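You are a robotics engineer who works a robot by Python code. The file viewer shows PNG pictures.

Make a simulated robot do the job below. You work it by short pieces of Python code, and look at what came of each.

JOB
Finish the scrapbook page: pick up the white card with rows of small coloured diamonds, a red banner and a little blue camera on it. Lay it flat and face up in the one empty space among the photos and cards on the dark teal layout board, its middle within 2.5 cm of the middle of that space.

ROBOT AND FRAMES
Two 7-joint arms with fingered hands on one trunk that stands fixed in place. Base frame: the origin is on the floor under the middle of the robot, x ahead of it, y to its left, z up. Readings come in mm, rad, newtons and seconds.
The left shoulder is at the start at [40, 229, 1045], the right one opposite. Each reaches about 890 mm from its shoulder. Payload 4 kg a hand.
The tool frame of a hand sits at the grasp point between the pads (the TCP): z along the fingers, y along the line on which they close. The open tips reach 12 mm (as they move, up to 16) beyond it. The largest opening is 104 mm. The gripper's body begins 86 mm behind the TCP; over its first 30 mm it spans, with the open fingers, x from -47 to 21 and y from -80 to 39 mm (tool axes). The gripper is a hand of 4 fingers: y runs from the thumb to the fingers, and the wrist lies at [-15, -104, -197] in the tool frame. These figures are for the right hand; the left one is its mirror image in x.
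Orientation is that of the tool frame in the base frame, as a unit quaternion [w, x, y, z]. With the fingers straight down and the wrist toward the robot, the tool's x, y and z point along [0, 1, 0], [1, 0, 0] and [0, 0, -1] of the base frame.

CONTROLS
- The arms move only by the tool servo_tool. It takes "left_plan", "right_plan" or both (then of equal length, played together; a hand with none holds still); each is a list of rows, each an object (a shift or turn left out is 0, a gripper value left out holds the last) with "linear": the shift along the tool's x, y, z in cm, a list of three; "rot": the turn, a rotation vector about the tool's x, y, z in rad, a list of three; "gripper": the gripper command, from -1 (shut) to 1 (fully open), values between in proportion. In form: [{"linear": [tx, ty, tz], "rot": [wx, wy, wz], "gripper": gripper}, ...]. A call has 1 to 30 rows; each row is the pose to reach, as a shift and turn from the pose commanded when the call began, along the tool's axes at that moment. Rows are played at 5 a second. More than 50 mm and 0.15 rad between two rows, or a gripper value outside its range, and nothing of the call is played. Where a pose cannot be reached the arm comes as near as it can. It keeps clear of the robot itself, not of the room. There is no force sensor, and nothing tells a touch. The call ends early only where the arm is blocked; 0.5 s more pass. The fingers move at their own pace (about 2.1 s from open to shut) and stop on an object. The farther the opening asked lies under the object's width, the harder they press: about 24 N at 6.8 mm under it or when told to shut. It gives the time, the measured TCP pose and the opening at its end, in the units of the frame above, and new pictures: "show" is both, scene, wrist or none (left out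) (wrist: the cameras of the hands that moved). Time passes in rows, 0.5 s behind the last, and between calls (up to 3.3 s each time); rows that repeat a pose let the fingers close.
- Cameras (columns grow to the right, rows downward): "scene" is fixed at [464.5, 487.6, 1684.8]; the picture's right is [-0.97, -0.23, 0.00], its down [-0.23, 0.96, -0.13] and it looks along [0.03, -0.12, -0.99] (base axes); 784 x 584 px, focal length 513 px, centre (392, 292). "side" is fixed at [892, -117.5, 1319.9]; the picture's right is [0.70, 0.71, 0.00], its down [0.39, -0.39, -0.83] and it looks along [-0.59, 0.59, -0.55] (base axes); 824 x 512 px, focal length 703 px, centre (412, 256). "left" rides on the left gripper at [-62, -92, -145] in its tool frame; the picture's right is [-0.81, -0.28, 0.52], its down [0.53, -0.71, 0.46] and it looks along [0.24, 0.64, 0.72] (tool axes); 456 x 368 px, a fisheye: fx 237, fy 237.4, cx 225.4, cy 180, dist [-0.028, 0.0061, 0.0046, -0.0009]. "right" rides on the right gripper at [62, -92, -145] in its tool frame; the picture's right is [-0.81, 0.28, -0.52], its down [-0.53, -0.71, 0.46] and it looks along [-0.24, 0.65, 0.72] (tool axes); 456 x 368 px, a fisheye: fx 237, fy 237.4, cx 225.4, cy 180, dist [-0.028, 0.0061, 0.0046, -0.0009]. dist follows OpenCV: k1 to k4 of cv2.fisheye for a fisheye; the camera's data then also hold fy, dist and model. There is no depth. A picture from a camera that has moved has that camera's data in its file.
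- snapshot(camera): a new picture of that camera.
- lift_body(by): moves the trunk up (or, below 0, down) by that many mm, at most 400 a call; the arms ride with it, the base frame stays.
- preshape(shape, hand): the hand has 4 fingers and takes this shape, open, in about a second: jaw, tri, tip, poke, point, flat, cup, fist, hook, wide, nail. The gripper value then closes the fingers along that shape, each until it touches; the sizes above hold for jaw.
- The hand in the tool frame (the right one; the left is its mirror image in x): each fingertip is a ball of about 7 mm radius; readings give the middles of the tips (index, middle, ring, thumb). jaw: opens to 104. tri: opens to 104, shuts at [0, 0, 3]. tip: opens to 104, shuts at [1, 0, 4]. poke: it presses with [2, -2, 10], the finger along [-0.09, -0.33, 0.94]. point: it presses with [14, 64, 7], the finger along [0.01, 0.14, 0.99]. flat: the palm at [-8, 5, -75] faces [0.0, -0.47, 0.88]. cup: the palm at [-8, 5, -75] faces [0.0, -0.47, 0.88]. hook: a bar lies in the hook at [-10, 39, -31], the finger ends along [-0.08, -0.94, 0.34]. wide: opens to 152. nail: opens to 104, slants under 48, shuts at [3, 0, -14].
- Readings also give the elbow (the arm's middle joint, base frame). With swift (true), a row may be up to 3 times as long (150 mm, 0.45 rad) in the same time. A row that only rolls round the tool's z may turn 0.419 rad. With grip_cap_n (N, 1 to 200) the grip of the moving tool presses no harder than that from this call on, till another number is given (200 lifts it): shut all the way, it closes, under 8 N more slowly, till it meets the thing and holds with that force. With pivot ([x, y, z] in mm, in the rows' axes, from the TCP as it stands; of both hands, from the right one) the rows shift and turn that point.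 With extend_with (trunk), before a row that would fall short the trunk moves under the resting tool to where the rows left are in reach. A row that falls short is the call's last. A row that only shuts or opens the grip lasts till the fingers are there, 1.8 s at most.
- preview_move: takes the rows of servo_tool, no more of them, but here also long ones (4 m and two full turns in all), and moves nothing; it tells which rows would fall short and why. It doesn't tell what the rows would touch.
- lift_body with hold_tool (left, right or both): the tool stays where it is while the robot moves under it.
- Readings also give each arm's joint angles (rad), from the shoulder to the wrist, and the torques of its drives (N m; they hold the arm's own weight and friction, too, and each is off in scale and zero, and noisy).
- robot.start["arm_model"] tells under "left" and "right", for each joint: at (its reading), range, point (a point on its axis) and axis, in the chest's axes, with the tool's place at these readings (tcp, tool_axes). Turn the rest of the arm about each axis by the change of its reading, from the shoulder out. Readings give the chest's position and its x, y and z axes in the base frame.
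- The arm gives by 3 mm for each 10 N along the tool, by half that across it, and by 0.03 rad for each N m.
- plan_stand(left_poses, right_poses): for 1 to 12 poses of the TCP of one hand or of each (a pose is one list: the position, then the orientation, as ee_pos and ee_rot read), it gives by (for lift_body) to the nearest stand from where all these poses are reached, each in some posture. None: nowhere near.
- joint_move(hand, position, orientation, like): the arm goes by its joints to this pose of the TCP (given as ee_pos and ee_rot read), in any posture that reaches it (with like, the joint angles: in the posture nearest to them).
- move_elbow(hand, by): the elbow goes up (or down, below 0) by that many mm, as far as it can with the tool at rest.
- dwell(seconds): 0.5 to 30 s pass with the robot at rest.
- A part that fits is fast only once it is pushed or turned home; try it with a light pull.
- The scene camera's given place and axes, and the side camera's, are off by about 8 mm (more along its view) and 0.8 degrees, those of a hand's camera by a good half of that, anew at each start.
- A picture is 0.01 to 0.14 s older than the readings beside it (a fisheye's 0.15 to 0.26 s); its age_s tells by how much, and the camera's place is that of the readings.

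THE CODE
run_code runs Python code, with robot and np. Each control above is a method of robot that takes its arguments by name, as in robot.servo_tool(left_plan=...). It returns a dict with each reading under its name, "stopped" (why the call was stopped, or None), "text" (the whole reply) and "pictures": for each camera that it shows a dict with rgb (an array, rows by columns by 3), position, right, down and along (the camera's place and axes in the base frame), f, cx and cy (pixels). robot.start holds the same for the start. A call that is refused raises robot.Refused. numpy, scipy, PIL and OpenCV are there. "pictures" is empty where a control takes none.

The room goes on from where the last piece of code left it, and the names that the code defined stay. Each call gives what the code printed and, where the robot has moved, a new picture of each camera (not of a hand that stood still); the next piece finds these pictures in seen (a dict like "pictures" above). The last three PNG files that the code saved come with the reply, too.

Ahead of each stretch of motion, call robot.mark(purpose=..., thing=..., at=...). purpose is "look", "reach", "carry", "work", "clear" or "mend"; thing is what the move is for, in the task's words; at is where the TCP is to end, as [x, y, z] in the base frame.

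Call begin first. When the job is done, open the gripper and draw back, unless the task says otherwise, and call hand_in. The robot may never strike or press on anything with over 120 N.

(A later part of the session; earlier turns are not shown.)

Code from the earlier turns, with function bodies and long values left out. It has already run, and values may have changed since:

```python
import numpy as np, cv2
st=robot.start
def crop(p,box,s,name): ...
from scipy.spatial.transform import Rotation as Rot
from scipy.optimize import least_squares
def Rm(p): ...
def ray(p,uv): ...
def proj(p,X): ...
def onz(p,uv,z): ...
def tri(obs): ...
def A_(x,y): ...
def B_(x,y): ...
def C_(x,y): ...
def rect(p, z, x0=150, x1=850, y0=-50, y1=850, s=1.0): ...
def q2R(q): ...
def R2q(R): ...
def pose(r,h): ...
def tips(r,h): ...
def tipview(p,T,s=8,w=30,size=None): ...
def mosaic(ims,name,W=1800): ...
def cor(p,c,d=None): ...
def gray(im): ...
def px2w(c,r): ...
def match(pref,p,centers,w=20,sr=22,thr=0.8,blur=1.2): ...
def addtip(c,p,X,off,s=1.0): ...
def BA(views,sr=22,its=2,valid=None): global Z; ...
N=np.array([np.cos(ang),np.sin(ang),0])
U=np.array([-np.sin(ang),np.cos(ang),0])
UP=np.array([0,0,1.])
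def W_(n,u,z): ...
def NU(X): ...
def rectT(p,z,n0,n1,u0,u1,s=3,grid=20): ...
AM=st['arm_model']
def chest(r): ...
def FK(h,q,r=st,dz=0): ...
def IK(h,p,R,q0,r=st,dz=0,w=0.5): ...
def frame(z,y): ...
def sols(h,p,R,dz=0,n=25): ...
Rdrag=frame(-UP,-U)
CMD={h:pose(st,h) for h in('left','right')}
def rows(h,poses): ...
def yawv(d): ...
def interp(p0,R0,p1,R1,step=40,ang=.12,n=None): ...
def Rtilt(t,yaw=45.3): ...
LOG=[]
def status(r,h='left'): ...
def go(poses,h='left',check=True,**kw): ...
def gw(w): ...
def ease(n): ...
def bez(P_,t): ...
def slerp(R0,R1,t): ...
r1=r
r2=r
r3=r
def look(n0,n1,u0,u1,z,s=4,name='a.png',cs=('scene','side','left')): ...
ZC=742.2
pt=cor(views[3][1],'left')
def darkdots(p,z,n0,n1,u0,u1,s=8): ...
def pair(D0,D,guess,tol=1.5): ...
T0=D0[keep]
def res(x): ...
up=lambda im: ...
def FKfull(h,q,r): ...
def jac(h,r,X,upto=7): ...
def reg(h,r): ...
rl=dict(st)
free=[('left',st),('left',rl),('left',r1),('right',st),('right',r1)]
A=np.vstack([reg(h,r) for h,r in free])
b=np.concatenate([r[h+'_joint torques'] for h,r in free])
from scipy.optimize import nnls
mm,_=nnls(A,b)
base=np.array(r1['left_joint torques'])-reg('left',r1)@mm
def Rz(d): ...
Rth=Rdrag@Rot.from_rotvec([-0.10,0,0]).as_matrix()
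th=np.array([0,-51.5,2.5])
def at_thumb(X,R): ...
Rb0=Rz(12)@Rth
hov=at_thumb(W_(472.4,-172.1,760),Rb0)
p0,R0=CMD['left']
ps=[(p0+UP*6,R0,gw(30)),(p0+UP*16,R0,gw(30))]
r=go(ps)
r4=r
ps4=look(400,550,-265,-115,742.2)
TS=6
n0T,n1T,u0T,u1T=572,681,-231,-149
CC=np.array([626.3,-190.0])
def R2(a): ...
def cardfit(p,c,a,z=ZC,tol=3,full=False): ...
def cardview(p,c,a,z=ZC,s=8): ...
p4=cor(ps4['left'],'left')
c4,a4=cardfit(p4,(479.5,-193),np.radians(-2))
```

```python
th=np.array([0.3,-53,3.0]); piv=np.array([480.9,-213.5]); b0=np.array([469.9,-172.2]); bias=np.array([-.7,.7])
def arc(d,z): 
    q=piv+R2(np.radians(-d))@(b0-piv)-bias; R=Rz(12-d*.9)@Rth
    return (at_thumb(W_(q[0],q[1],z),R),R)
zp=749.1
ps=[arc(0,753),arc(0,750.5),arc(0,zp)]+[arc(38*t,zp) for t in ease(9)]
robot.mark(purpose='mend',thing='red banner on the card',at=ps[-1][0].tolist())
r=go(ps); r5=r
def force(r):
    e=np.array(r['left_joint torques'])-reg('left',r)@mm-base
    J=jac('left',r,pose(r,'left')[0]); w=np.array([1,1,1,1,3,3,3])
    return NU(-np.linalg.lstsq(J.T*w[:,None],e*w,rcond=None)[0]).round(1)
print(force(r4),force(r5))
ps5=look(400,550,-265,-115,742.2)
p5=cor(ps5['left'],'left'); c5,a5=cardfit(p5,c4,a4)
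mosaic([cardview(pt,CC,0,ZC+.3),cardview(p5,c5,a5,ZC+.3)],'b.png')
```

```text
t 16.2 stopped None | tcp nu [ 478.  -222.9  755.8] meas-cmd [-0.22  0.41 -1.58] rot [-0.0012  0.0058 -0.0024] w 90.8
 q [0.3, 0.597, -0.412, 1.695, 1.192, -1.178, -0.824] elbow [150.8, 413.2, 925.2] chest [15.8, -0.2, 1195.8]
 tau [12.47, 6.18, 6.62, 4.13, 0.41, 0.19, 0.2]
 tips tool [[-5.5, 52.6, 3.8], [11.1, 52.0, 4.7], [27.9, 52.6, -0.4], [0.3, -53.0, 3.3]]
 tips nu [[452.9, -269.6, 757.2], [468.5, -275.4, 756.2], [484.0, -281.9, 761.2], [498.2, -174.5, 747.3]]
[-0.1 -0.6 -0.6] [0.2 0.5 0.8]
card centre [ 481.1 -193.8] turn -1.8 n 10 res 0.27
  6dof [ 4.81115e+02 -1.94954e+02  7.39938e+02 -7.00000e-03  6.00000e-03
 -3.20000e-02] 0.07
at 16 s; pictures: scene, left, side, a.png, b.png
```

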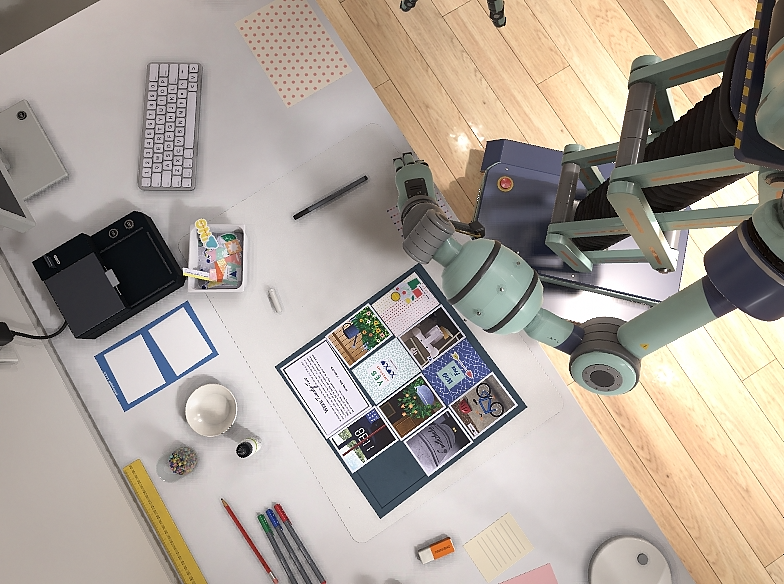

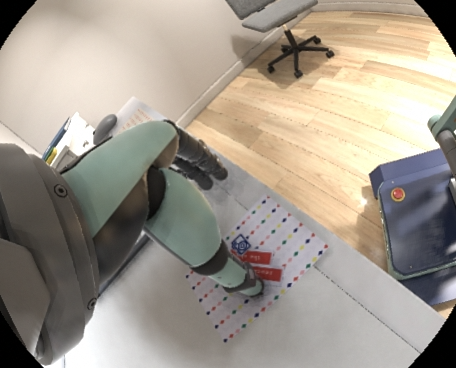

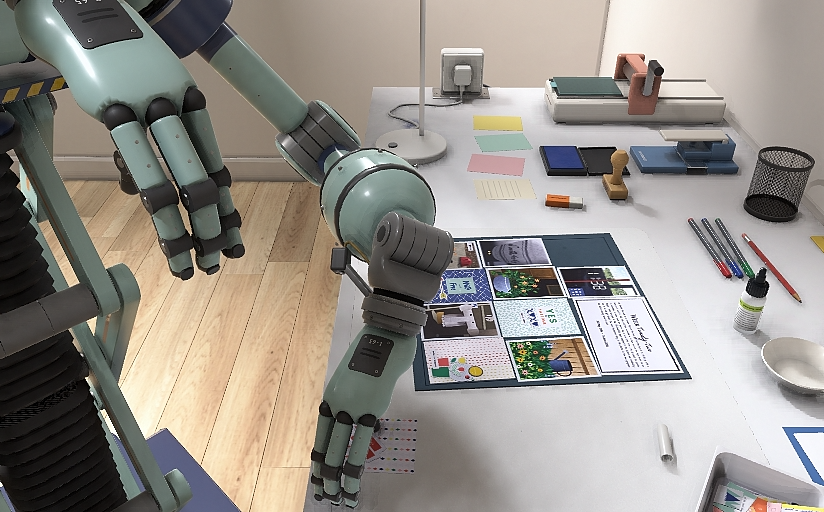

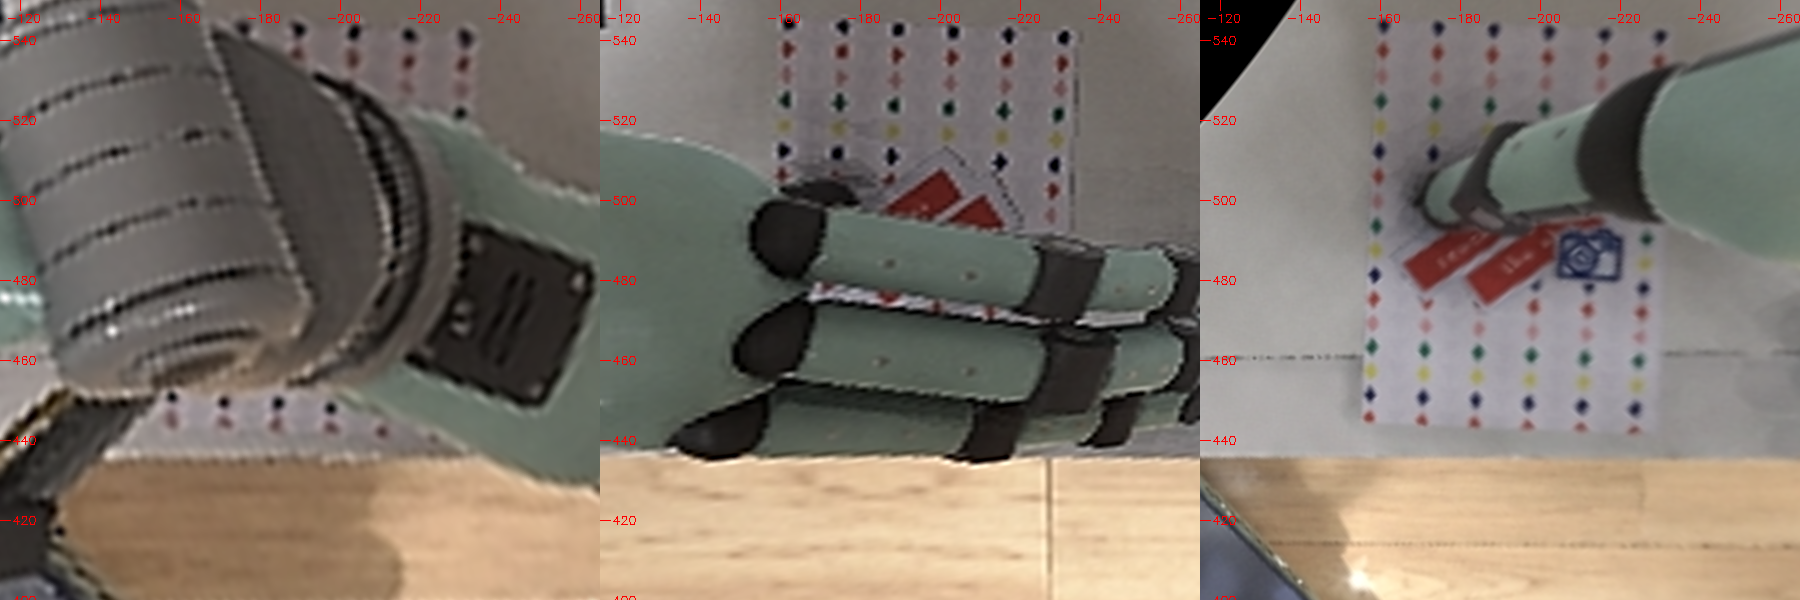

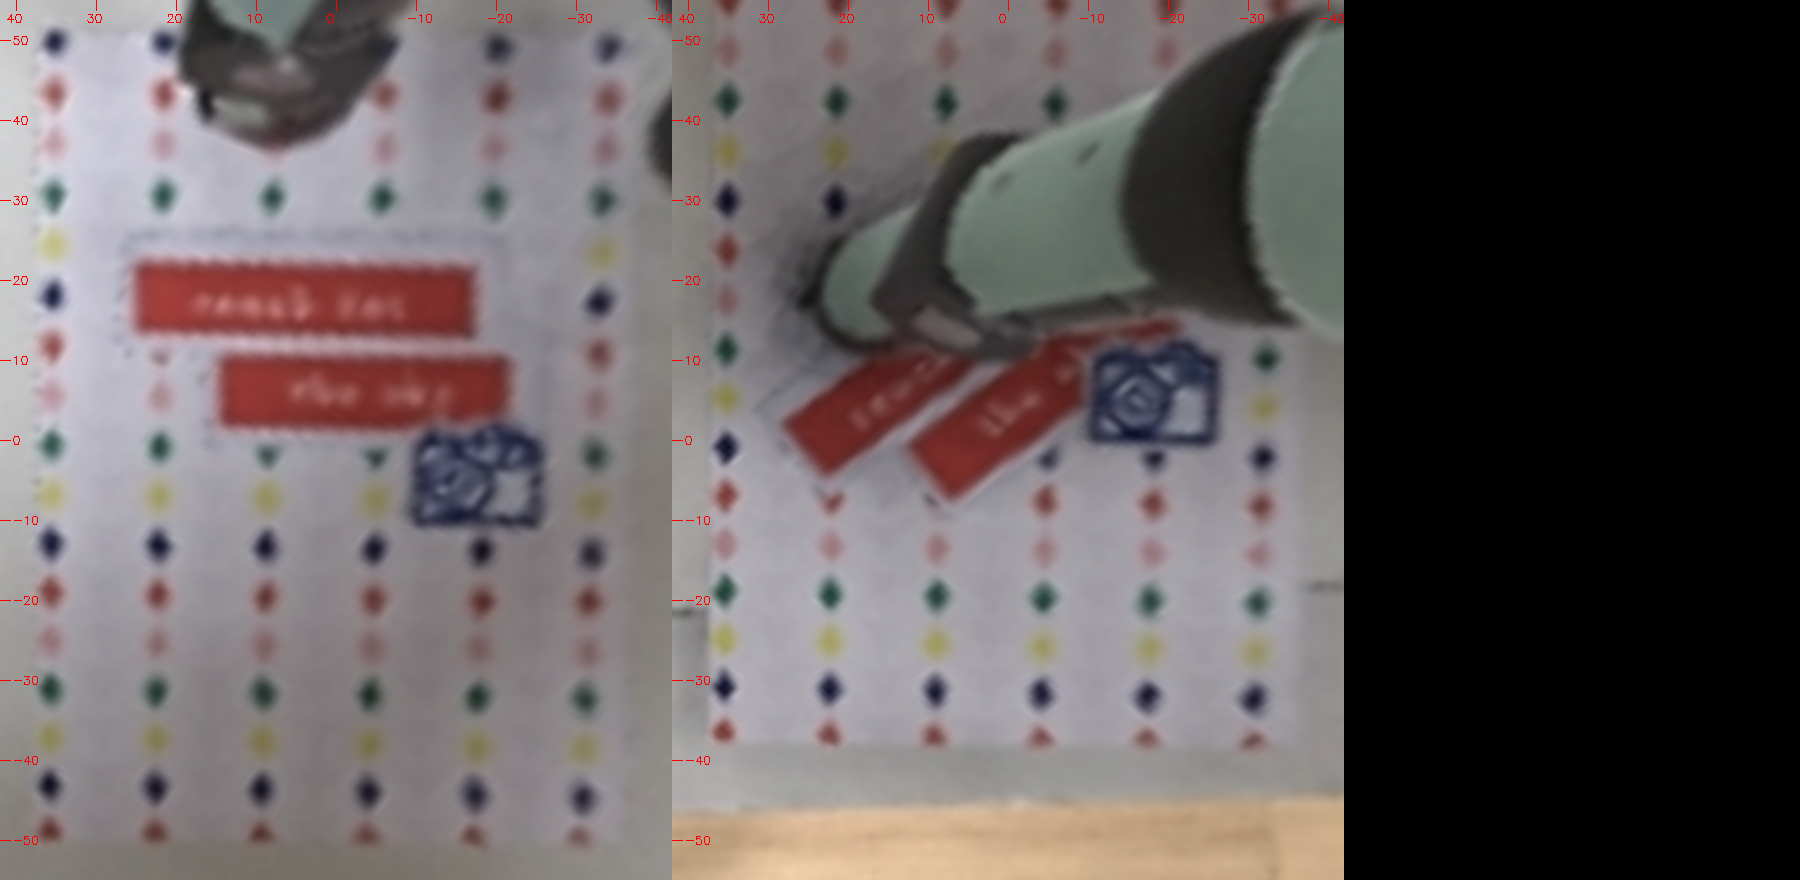

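```python
c5,a5=cardfit(p5,(493.3,-194.3),np.radians(-1.8))
print(NU(tips(r5,'left')).round(1))
for c in('scene','side'):
    cardfit(cor(ps5[c],c),c5,a5)
mosaic([cardview(p4,c4,a4,ZC+.3),cardview(p5,c5,a5,ZC+.3)],'b.png')
o=[tipview(p5,tips(r5,'left')[3:],12,35),tipview(p4,tips(r4,'left')[3:],12,35)]
mosaic([a for a,b in o],'a.png')
for p,r in((p4,r4),(p5,r5)):
    print(r['left_ee_pos'],r['left_ee_rot'],p['position'])
for r,c in LOG:
    a,b,_=FK('left',r['left_joint angles'],r); p,R=pose(r,'left'); print(NU(p-c[0]).round(1),NU(a+b@np.array([.8,12.7,3])-c[0]).round(1))
```

```text
card centre [ 493.1 -194.3] turn -1.8 n 27 res 0.17
  6dof [ 4.93259e+02 -1.94872e+02  7.41239e+02 -3.00000e-03  0.00000e+00
 -3.10000e-02] 0.11
[[ 452.9 -269.6  757.2]
 [ 468.5 -275.4  756.2]
 [ 484.  -281.9  761.2]
 [ 498.2 -174.5  747.3]]
card centre [ 492.6 -195.2] turn -2.0 n 8 res 0.19
  6dof [ 4.93240e+02 -1.94444e+02  7.45641e+02  1.90000e-02 -4.00000e-03
 -3.60000e-02] 0.08
card centre [ 492.9 -195. ] turn -2.3 n 12 res 0.13
  6dof [ 4.92868e+02 -1.94615e+02  7.41591e+02 -9.00000e-03 -6.00000e-03
 -3.90000e-02] 0.04
[496.1, 187.1, 766.9] [0.044, 0.877, 0.477, 0.021] [377.13938524 195.58137183 906.7436585 ]
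[494.7, 183.0, 755.8] [0.049, 0.979, 0.199, 0.007] [399.02112477 257.65651089 895.83734381]
[-1.2  1.4  3.8] [-6.  -3.8  9. ]
[ 0.5 -0.5  2.5] [-5.1 -6.7  8.3]
[-0.2 -2.5  3.5] [-5.6 -8.1  6.8]
[-1.1  1.  -0.7] [-3.7 -6.7  5.6]
[-0.2  0.4 -1.6] [-10.4  -6.8   6.1]
at 16 s; pictures: b.png, a.png
```

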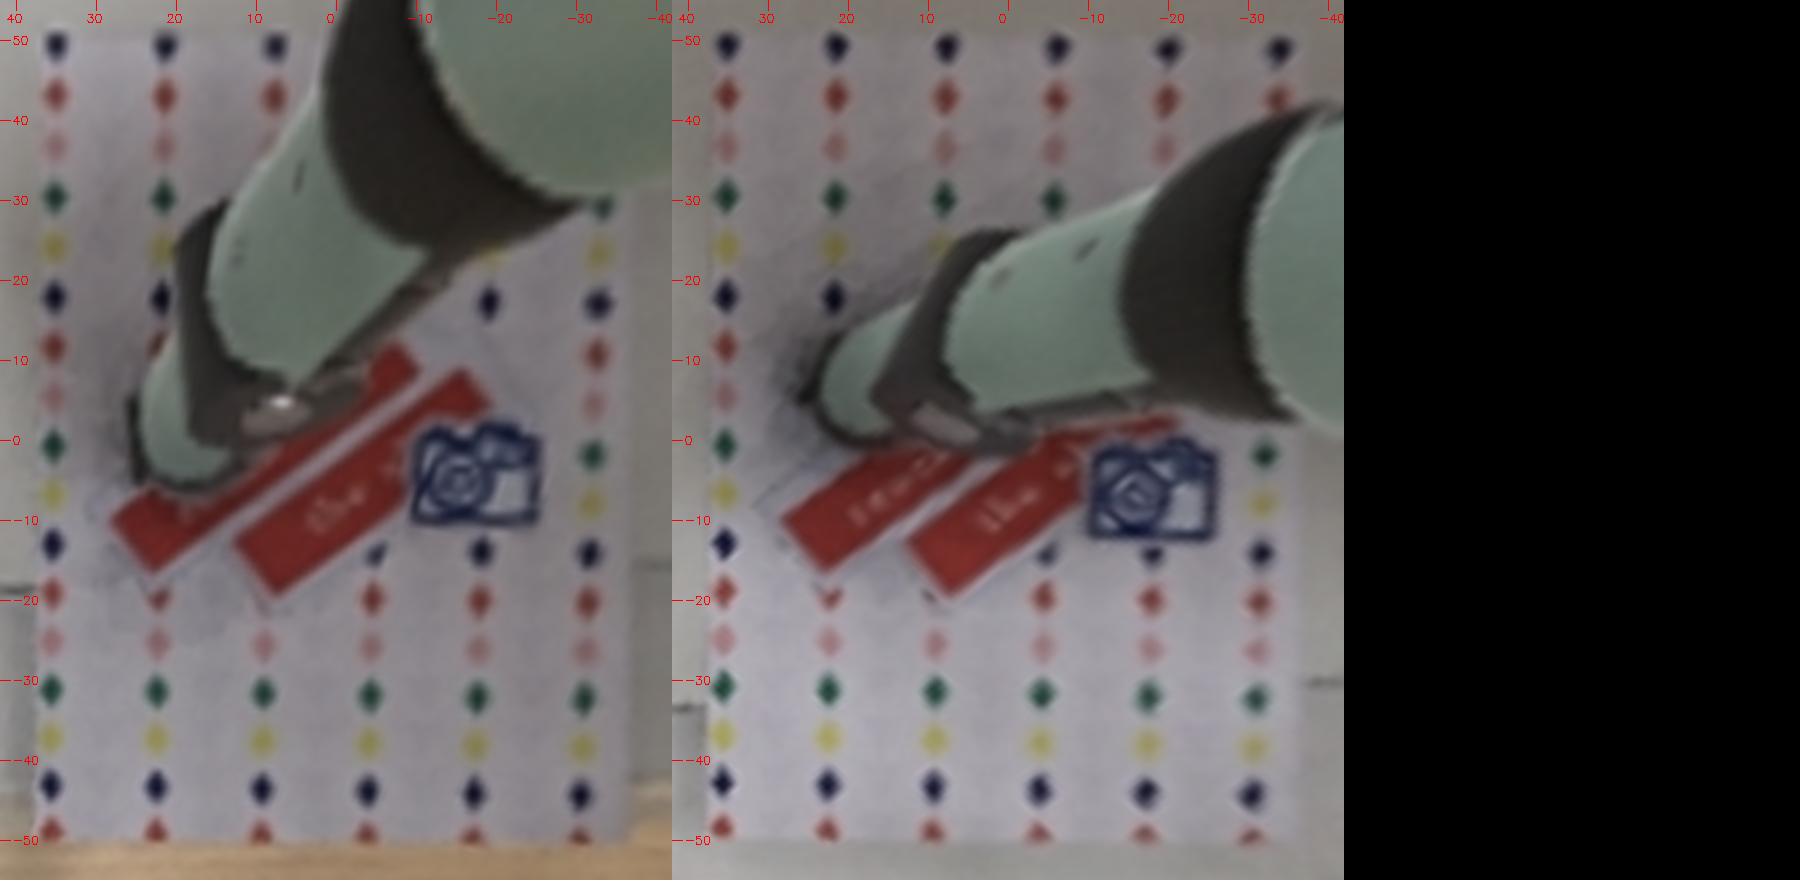

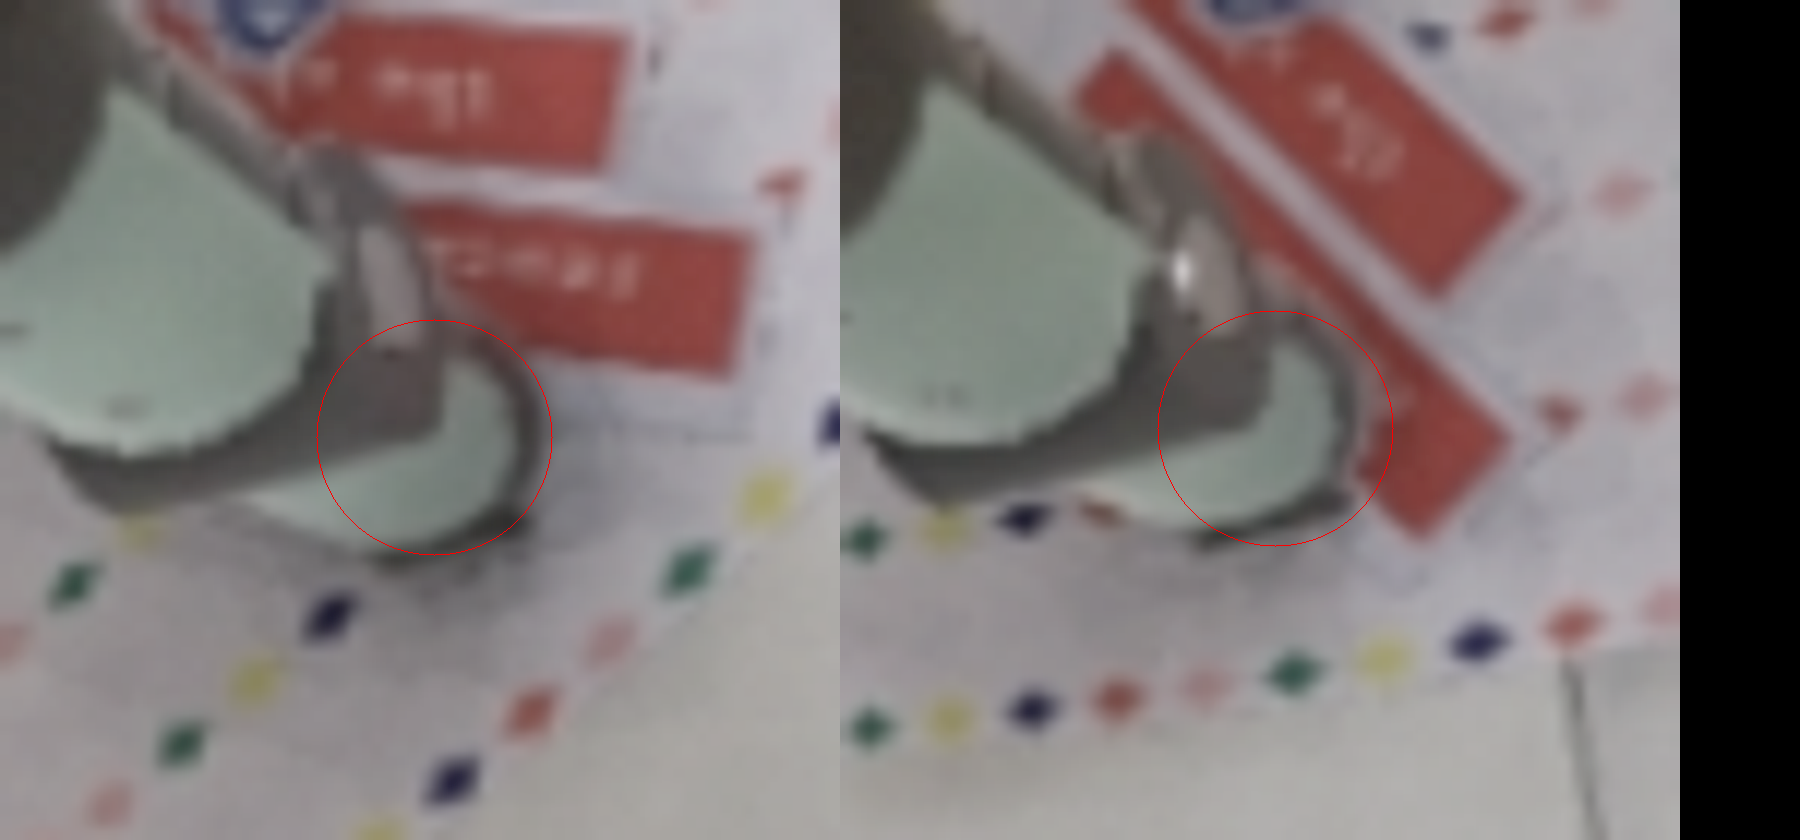

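```python
th=np.array([-0.1,-58.8,1.8])
Rs_=Rz(-22.2)@Rdrag@Rot.from_rotvec([-0.075,0,0]).as_matrix()
p0,R0=CMD['left']
def tp(n,u,z): return at_thumb(W_(n,u,z),Rs_)
pp=tp(530,-195.5,747.3)
robot.mark(purpose='reach',thing='white card with coloured diamonds',at=pp.tolist())
ps=[(p0+UP*4,R0,gw(90)),(p0+UP*9+N*4,R0,1.0),(tp(515,-186,759),slerp(R0,Rs_,.6),1.0),(tp(527,-194,756),Rs_,1.0),(tp(530,-195.5,752),Rs_,1.0),(tp(530,-195.5,749),Rs_,1.0),(pp,Rs_,1.0)]
r=go(ps); r6=r; print(force(r))
ps6=look(400,560,-265,-115,741.7); p6=cor(ps6['left'],'left'); c6,a6=cardfit(p6,c5,a5)
```

```text
t 18.1 stopped None | tcp nu [ 508.3 -249.4  753.8] meas-cmd [0.32 0.33 0.3 ] rot [-0.0011  0.0028 -0.0022] w 103.1
 q [0.421, 0.545, -0.45, 1.532, 1.189, -1.203, -0.876] elbow [188.5, 397.9, 930.3] chest [15.5, -0.3, 1195.8]
 tau [13.05, 6.5, 5.83, 3.48, 0.21, -0.01, 0.2]
 tips tool [[-6.7, 57.3, 1.9], [10.5, 58.6, 4.2], [28.1, 61.0, -0.2], [1.5, -60.3, 2.4]]
 tips nu [[480.4, -299.8, 756.2], [495.7, -307.7, 754.0], [511.2, -316.3, 758.5], [532.5, -194.5, 746.9]]
[ 0.  -0.4  2.6]
card centre [ 490.7 -194.9] turn -2.4 n 28 res 0.13
  6dof [ 4.90696e+02 -1.94963e+02  7.42111e+02 -1.00000e-03 -1.00000e-03
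 -4.20000e-02] 0.19
at 18 s; pictures: scene, left, side, a.png
```

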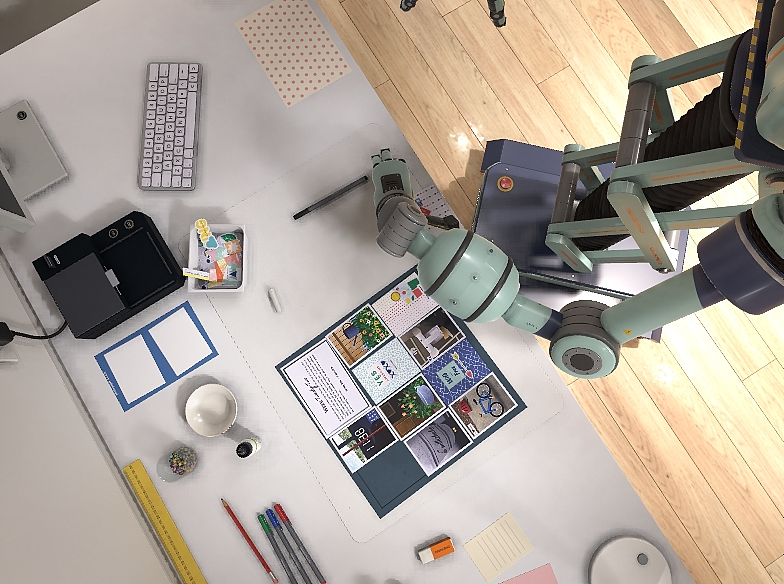

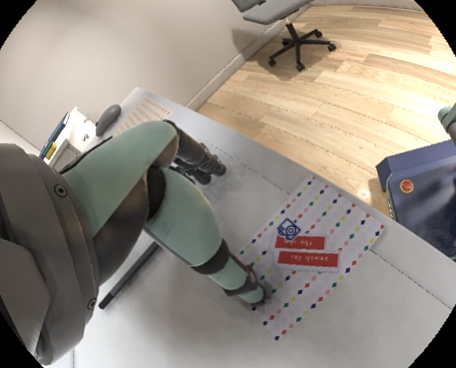

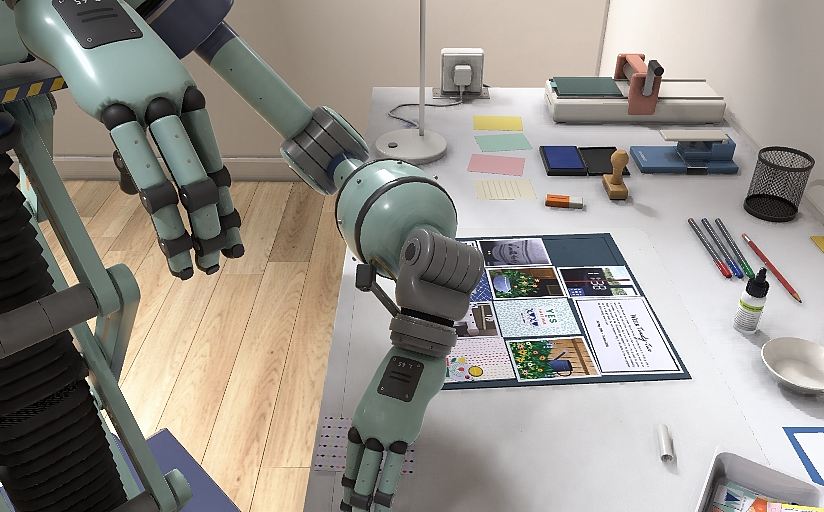

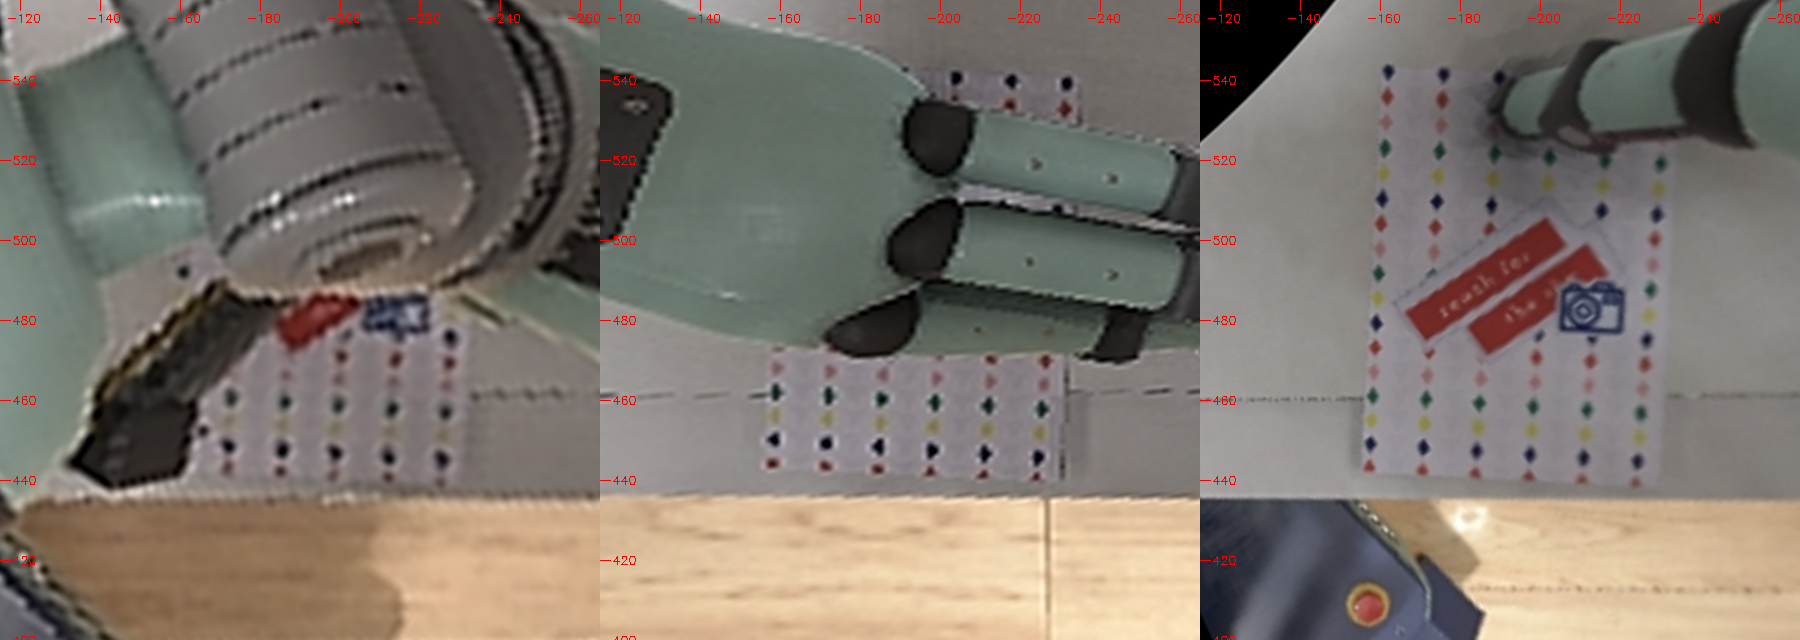

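```python
pe=pp-N*39
robot.mark(purpose='work',thing='white card: slide it over the desk edge',at=pe.tolist())
r=go([(pp+(pe-pp)*t,Rs_,1.0) for t in ease(7)]); r7=r; print(force(r))
ps7=look(380,540,-265,-115,741.7); p7=cor(ps7['left'],'left'); c7,a7=cardfit(p7,(452.5,-195),a6)
mosaic([cardview(p6,c6,a6,ZC+.3),cardview(p7,c7,a7,ZC+.3)],'b.png')
```

```text
t 19.9 stopped None | tcp nu [ 469.9 -250.4  753.6] meas-cmd [ 0.92 -0.67  0.1 ] rot [ 0.0005  0.0051 -0.0046] w 97.7
 q [0.36, 0.543, -0.471, 1.656, 1.126, -1.187, -0.778] elbow [170.6, 395.9, 922.0] chest [15.8, -0.2, 1195.7]
 tau [11.59, 5.59, 6.05, 4.4, 0.49, 0.17, 0.21]
 tips tool [[-6.7, 57.3, 1.9], [10.5, 58.6, 4.2], [28.1, 61.0, -0.2], [-1.2, -59.1, 1.9]]
 tips nu [[441.8, -300.8, 755.9], [457.2, -308.7, 753.6], [472.7, -317.3, 758.1], [491.2, -195.6, 747.4]]
[0.9 0.  1.9]
card centre [ 453.6 -196.8] turn -2.3 n 28 res 0.1
  6dof [ 4.53617e+02 -1.96899e+02  7.41942e+02 -0.00000e+00  6.00000e-03
 -4.20000e-02] 0.11
at 22 s; pictures: scene, left, side, a.png, b.png
```

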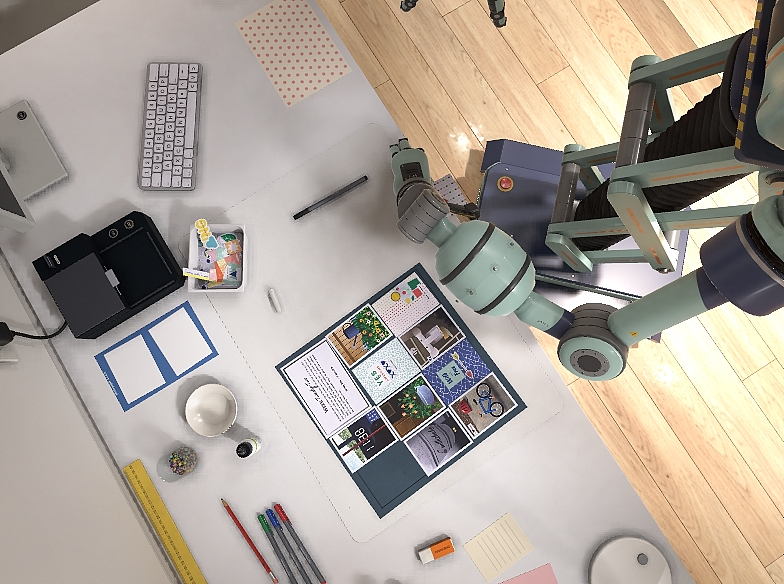

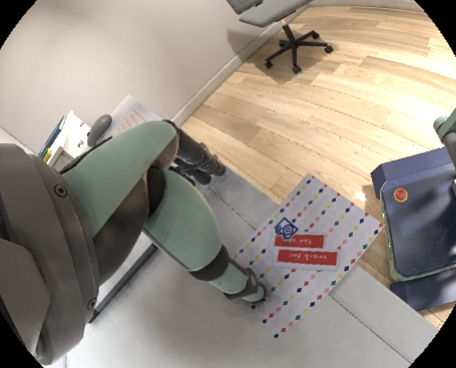

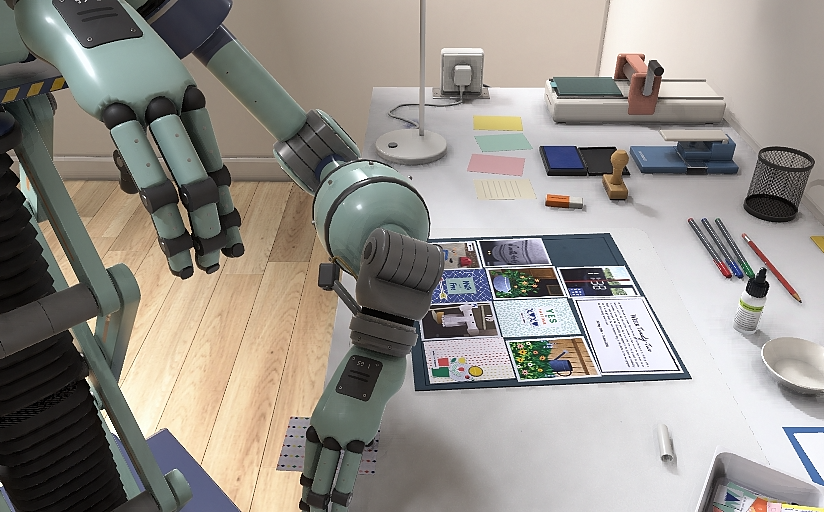

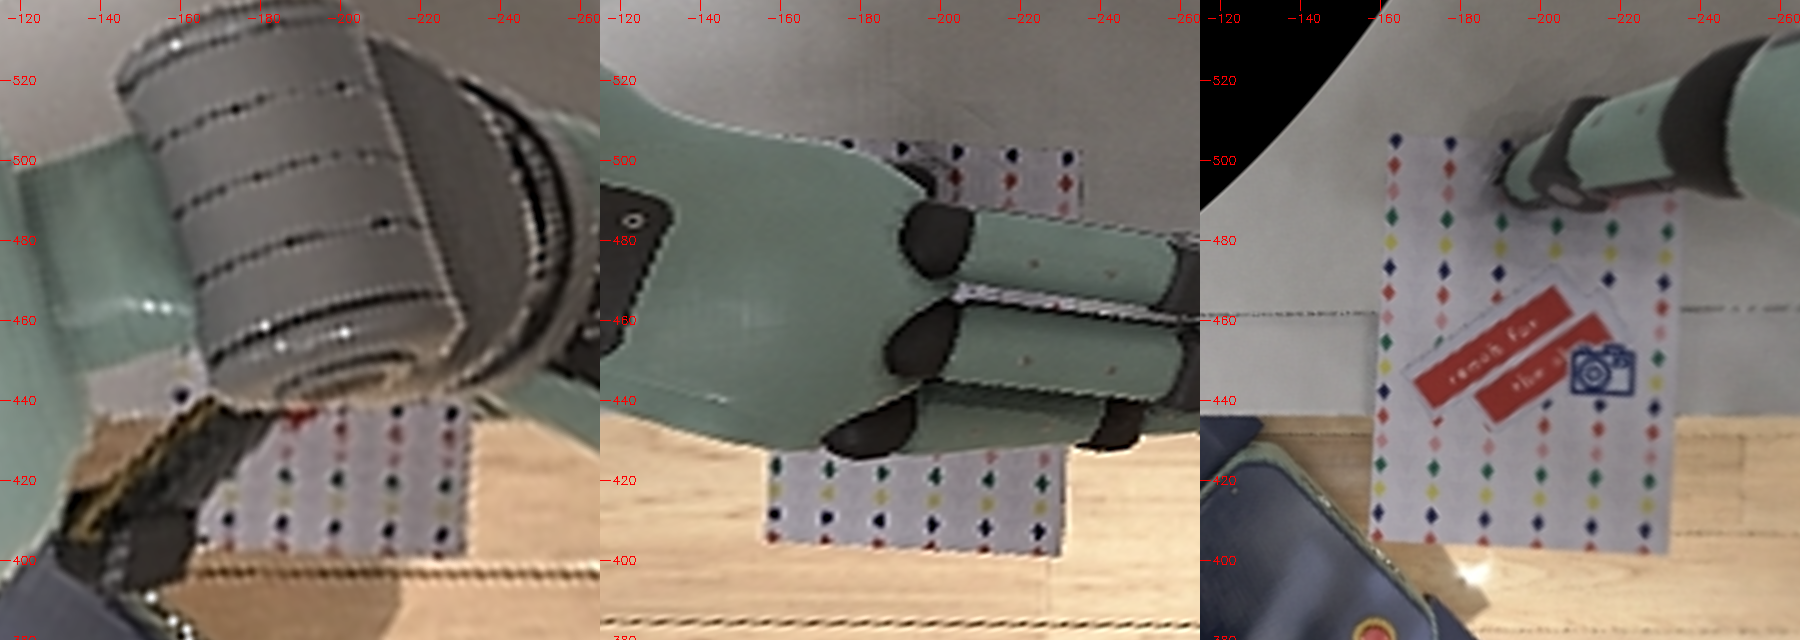

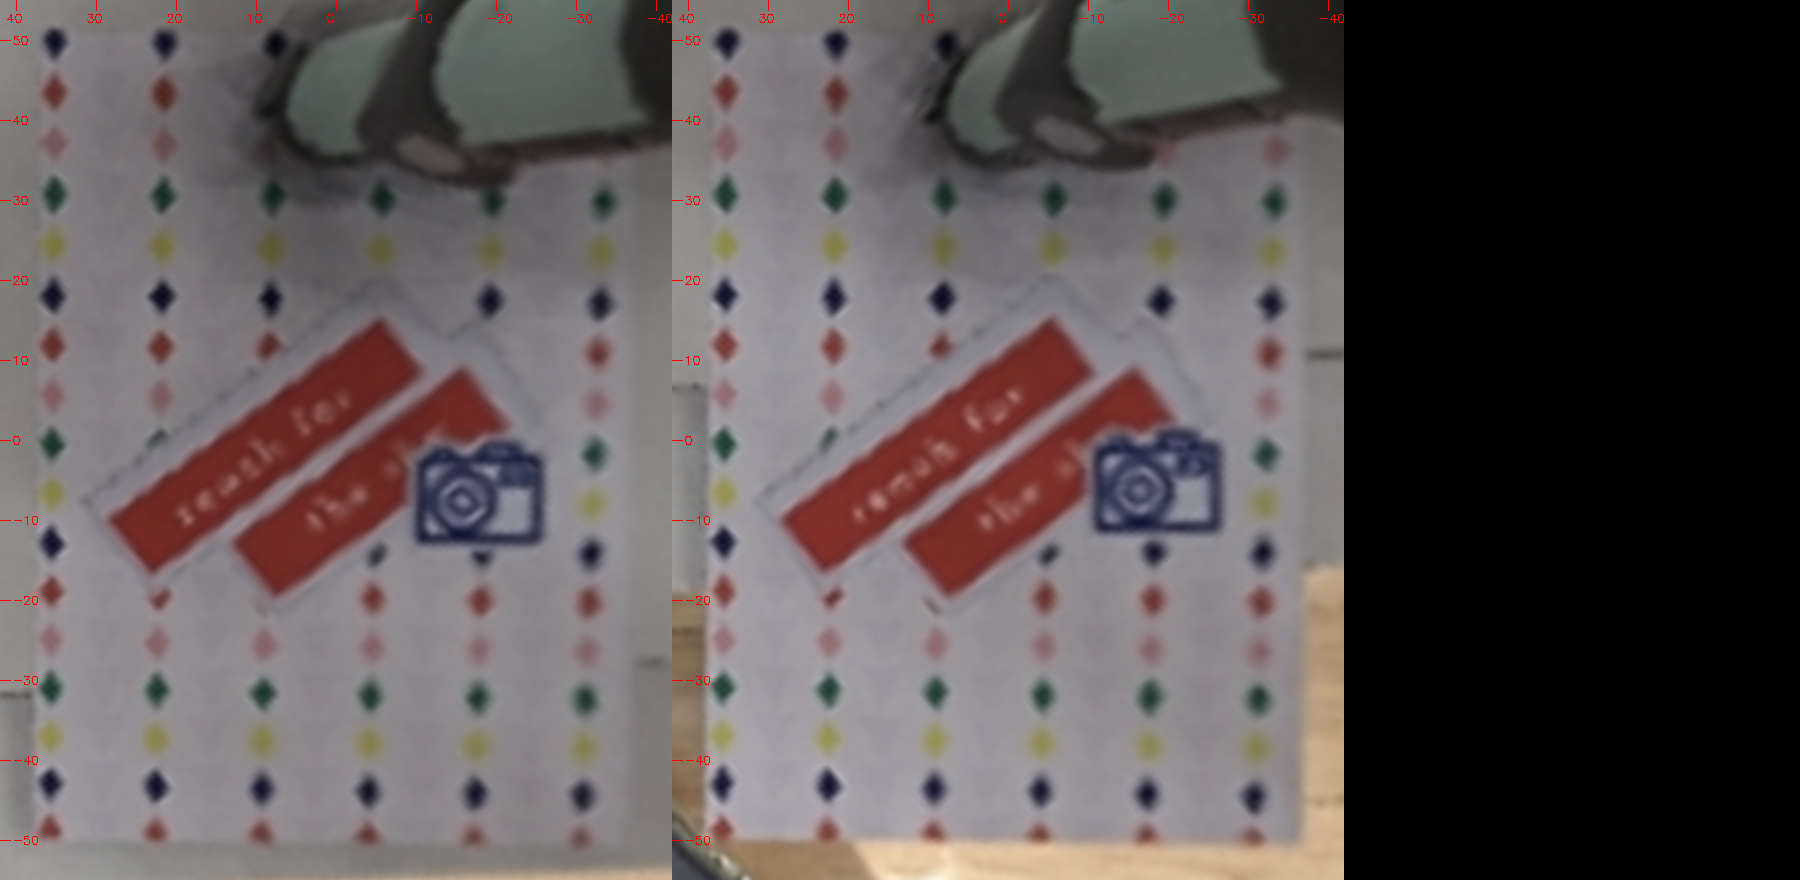

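```python
def handpts(w):
    g=w/2+7; pts=[]
    for x in(-6,11,28):
        pts+=[((x,g,4),9),((x,g*.75+16,-18),9),((x,g*.45+24,-42),10),((x,27,-80),12)]
    pts+=[((0,-g,3),9),((0,-g*.8-12,-20),10),((0,-g*.4-28,-50),14),((5,-50,-100),28),((15,-104,-197),55),((-62,-92,-145),25),((15,-65,-145),45)]
    return np.array([p for p,r in pts],float),np.array([r for p,r in pts],float)
def boxd(X,lo,hi): return np.linalg.norm(np.maximum(0,np.maximum(np.array(lo)-X,X-np.array(hi))),axis=1)
def clear(ps,w0):
    w=w0; out=[]
    for t in ps:
        if len(t)>2 and t[2] is not None: w+=np.clip((t[2]+1)*52-w,-9,9)
        Pn,rad=handpts(w); X=NU(t[0]+Pn@t[1].T)
        out.append((round((boxd(X,(435.8,-900,712),(1200,900,742))-rad).min()),round((boxd(X,(401,-236,741),(507,-156,743))-rad).min())))
    return out
YAW=32.; Rp=Rtilt(0,YAW)
pg=W_(453.6-41.4,-196.8+1.7+3,742.3)
pre=pg-yawv(YAW)*36
p0,R0=CMD['left']
ps=[(p0+UP*4,R0,1.0),(p0+UP*14,R0,1.0)]
for t in ease(20): ps.append((bez([p0+UP*14,W_(440,-240,835),W_(345,-190,800),pre],t),slerp(R0,Rp,t*1.0),gw(32)))
print(clear(ps,104))
print([round(np.linalg.norm(Rot.from_matrix(a[1].T@b[1]).as_rotvec()),3) for a,b in zip(ps[:-1],ps[1:])])
print(robot.preview_move(left_plan=rows('left',ps+[(pg,Rp)]))['text'])
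q=np.array(r7['left_joint angles'])
for i,t in enumerate(ps+[(pg,Rp)]):
    q,e=IK('left',t[0]-t[1]@np.array([0,12.,0]),t[1],q,r=r7,w=3)
    if i%3==1 or i>20: pts=FK('left',q,r7)[2]; print(i,q.round(2),round(e,1),pts[3].round(),pts[5].round())
```

```text
[(-1, -2), (9, 8), (17, 16), (23, 25), (27, 34), (31, 42), (35, 41), (39, 38), (43, 37), (47, 36), (50, 34), (52, 33), (54, 31), (56, 29), (57, 28), (59, 26), (59, 24), (57, 22), (55, 21), (52, 19), (48, 19), (44, 20)]
[np.float64(0.0), np.float64(0.059), np.float64(0.073), np.float64(0.085), np.float64(0.096), np.float64(0.105), np.float64(0.113), np.float64(0.119), np.float64(0.124), np.float64(0.127), np.float64(0.128), np.float64(0.128), np.float64(0.127), np.float64(0.124), np.float64(0.119), np.float64(0.113), np.float64(0.105), np.float64(0.096), np.float64(0.085), np.float64(0.073), np.float64(0.059)]
every row is in reach
left fingertips at the last pose, as now bent (base frame): [[426.0, 165.0, 685.0], [436.0, 151.0, 683.0], [441.0, 134.0, 682.0], [427.0, 160.0, 799.0]]
1 [ 0.37  0.56 -0.46  1.65  1.15 -1.2  -0.79] 0.0 [176. 399. 927.] [470. 284. 955.]
4 [ 0.43  0.58 -0.55  1.77  1.01 -1.31 -0.74] 0.0 [189. 403. 937.] [460. 248. 991.]
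7 [ 0.5   0.58 -0.7   1.92  0.82 -1.48 -0.71] 0.0 [207. 400. 945.] [ 433.  191. 1021.]
10 [ 0.57  0.54 -0.92  2.04  0.58 -1.67 -0.73] 0.0 [224. 386. 947.] [ 385.  125. 1025.]
13 [ 0.62  0.49 -1.2   2.09  0.32 -1.84 -0.8 ] 0.0 [235. 365. 944.] [328.  66. 996.]
16 [ 0.65  0.43 -1.47  2.04  0.08 -1.93 -0.89] 0.0 [242. 345. 939.] [278.  31. 943.]
19 [ 0.67  0.39 -1.67  1.93 -0.08 -1.96 -0.97] 0.0 [245. 333. 937.] [247.  20. 887.]
21 [ 0.68  0.38 -1.75  1.87 -0.14 -1.95 -1.01] 0.0 [247. 329. 936.] [237.  22. 859.]
22 [ 0.72  0.43 -1.73  1.85 -0.11 -1.87 -1.03] 0.0 [254. 344. 948.] [267.  41. 859.]
at 24 s; pictures: scene, side
```

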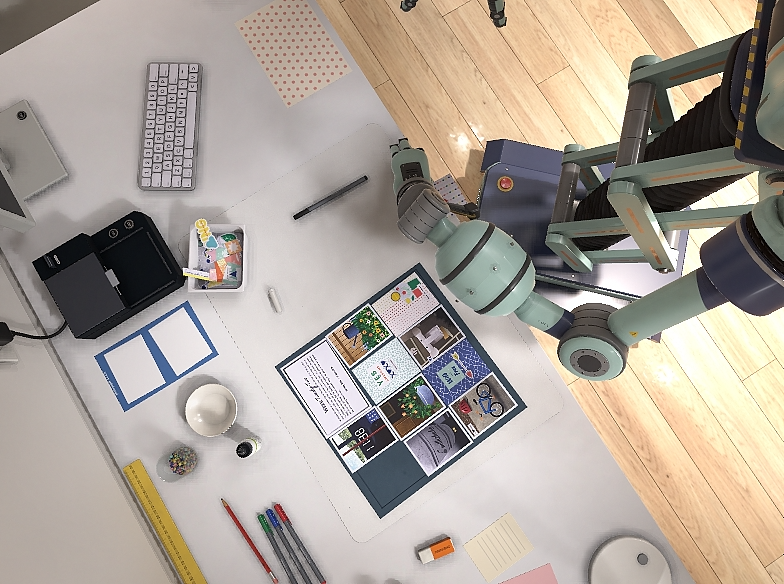

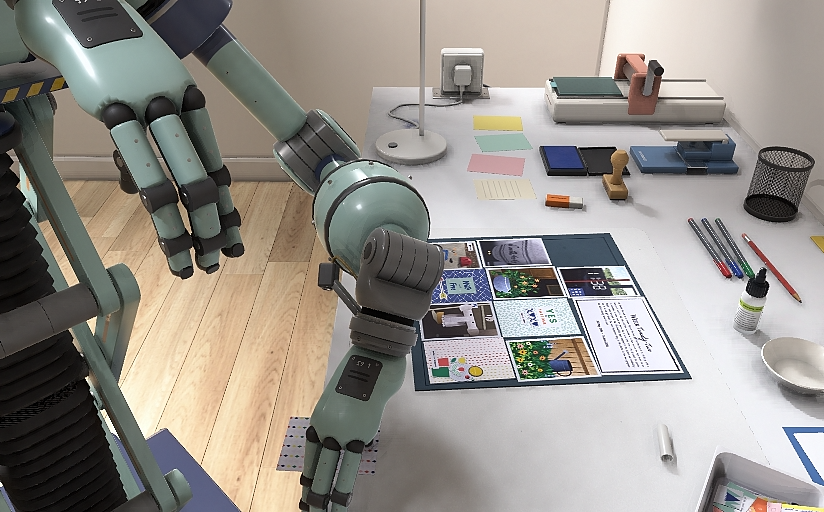

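```python
robot.mark(purpose='reach',thing='white card with coloured diamonds',at=pg.tolist())
r=go(ps,check=False); r8=r
ps8=look(340,520,-265,-115,741.7); p8=cor(ps8['left'],'left')
for c in('left','side','scene'): cc=cardfit(cor(ps8[c],c),c7,a7); 
crop(ps8['side'],(130,330,420,512),6,'b.png')
```

```text
t 30.2 stopped None | tcp nu [ 376.6 -184.2  743. ] meas-cmd [-0.6  -0.38  0.7 ] rot [-0.0051 -0.0004 -0.0004] w 34.0
 q [0.665, 0.377, -1.766, 1.868, -0.173, -1.958, -0.995] elbow [238.0, 325.4, 929.9] chest [15.9, -0.2, 1195.4]
 tau [10.07, 0.04, 5.97, 4.04, -0.66, -0.63, 0.12]
 tips tool [[-6.7, 22.6, 3.6], [10.5, 23.1, 3.2], [27.5, 23.3, 1.1], [0.1, -24.5, 3.1]]
 tips nu [[381.5, -178.6, 720.4], [377.2, -195.2, 719.9], [371.2, -211.3, 719.8], [379.6, -184.9, 767.5]]
code20:11: RuntimeWarning: Mean of empty slice.
  print('card centre',c.round(1),'turn',np.degrees(a).round(1),'n',len(i),'res',np.abs(s.fun).mean().round(2))
numpy/_core/_methods.py:144: RuntimeWarning: invalid value encountered in scalar divide
  ret = ret.dtype.type(ret / rcount)
card centre [ 453.6 -196.8] turn -2.3 n 0 res nan
Traceback (most recent call last):
  File "code26", line 5, in <module>
    for c in('left','side','scene'): cc=cardfit(cor(ps8[c],c),c7,a7);
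                                        ~~~~~~~^^^^^^^^^^^^^^^^^^^^^
  File "code20", line 12, in cardfit
    uv=proj(p,np.array([W_(*d,z) for d in D[j]]))
  File "code2", line 16, in proj
    X=np.atleast_2d(X); c=(X-p['position'])@Rm(p)
                           ~^~~~~~~~~~~~~~
ValueError: operands could not be broadcast together with shapes (1,0) (3,)
at 30 s; pictures: scene, left, side, a.png
```

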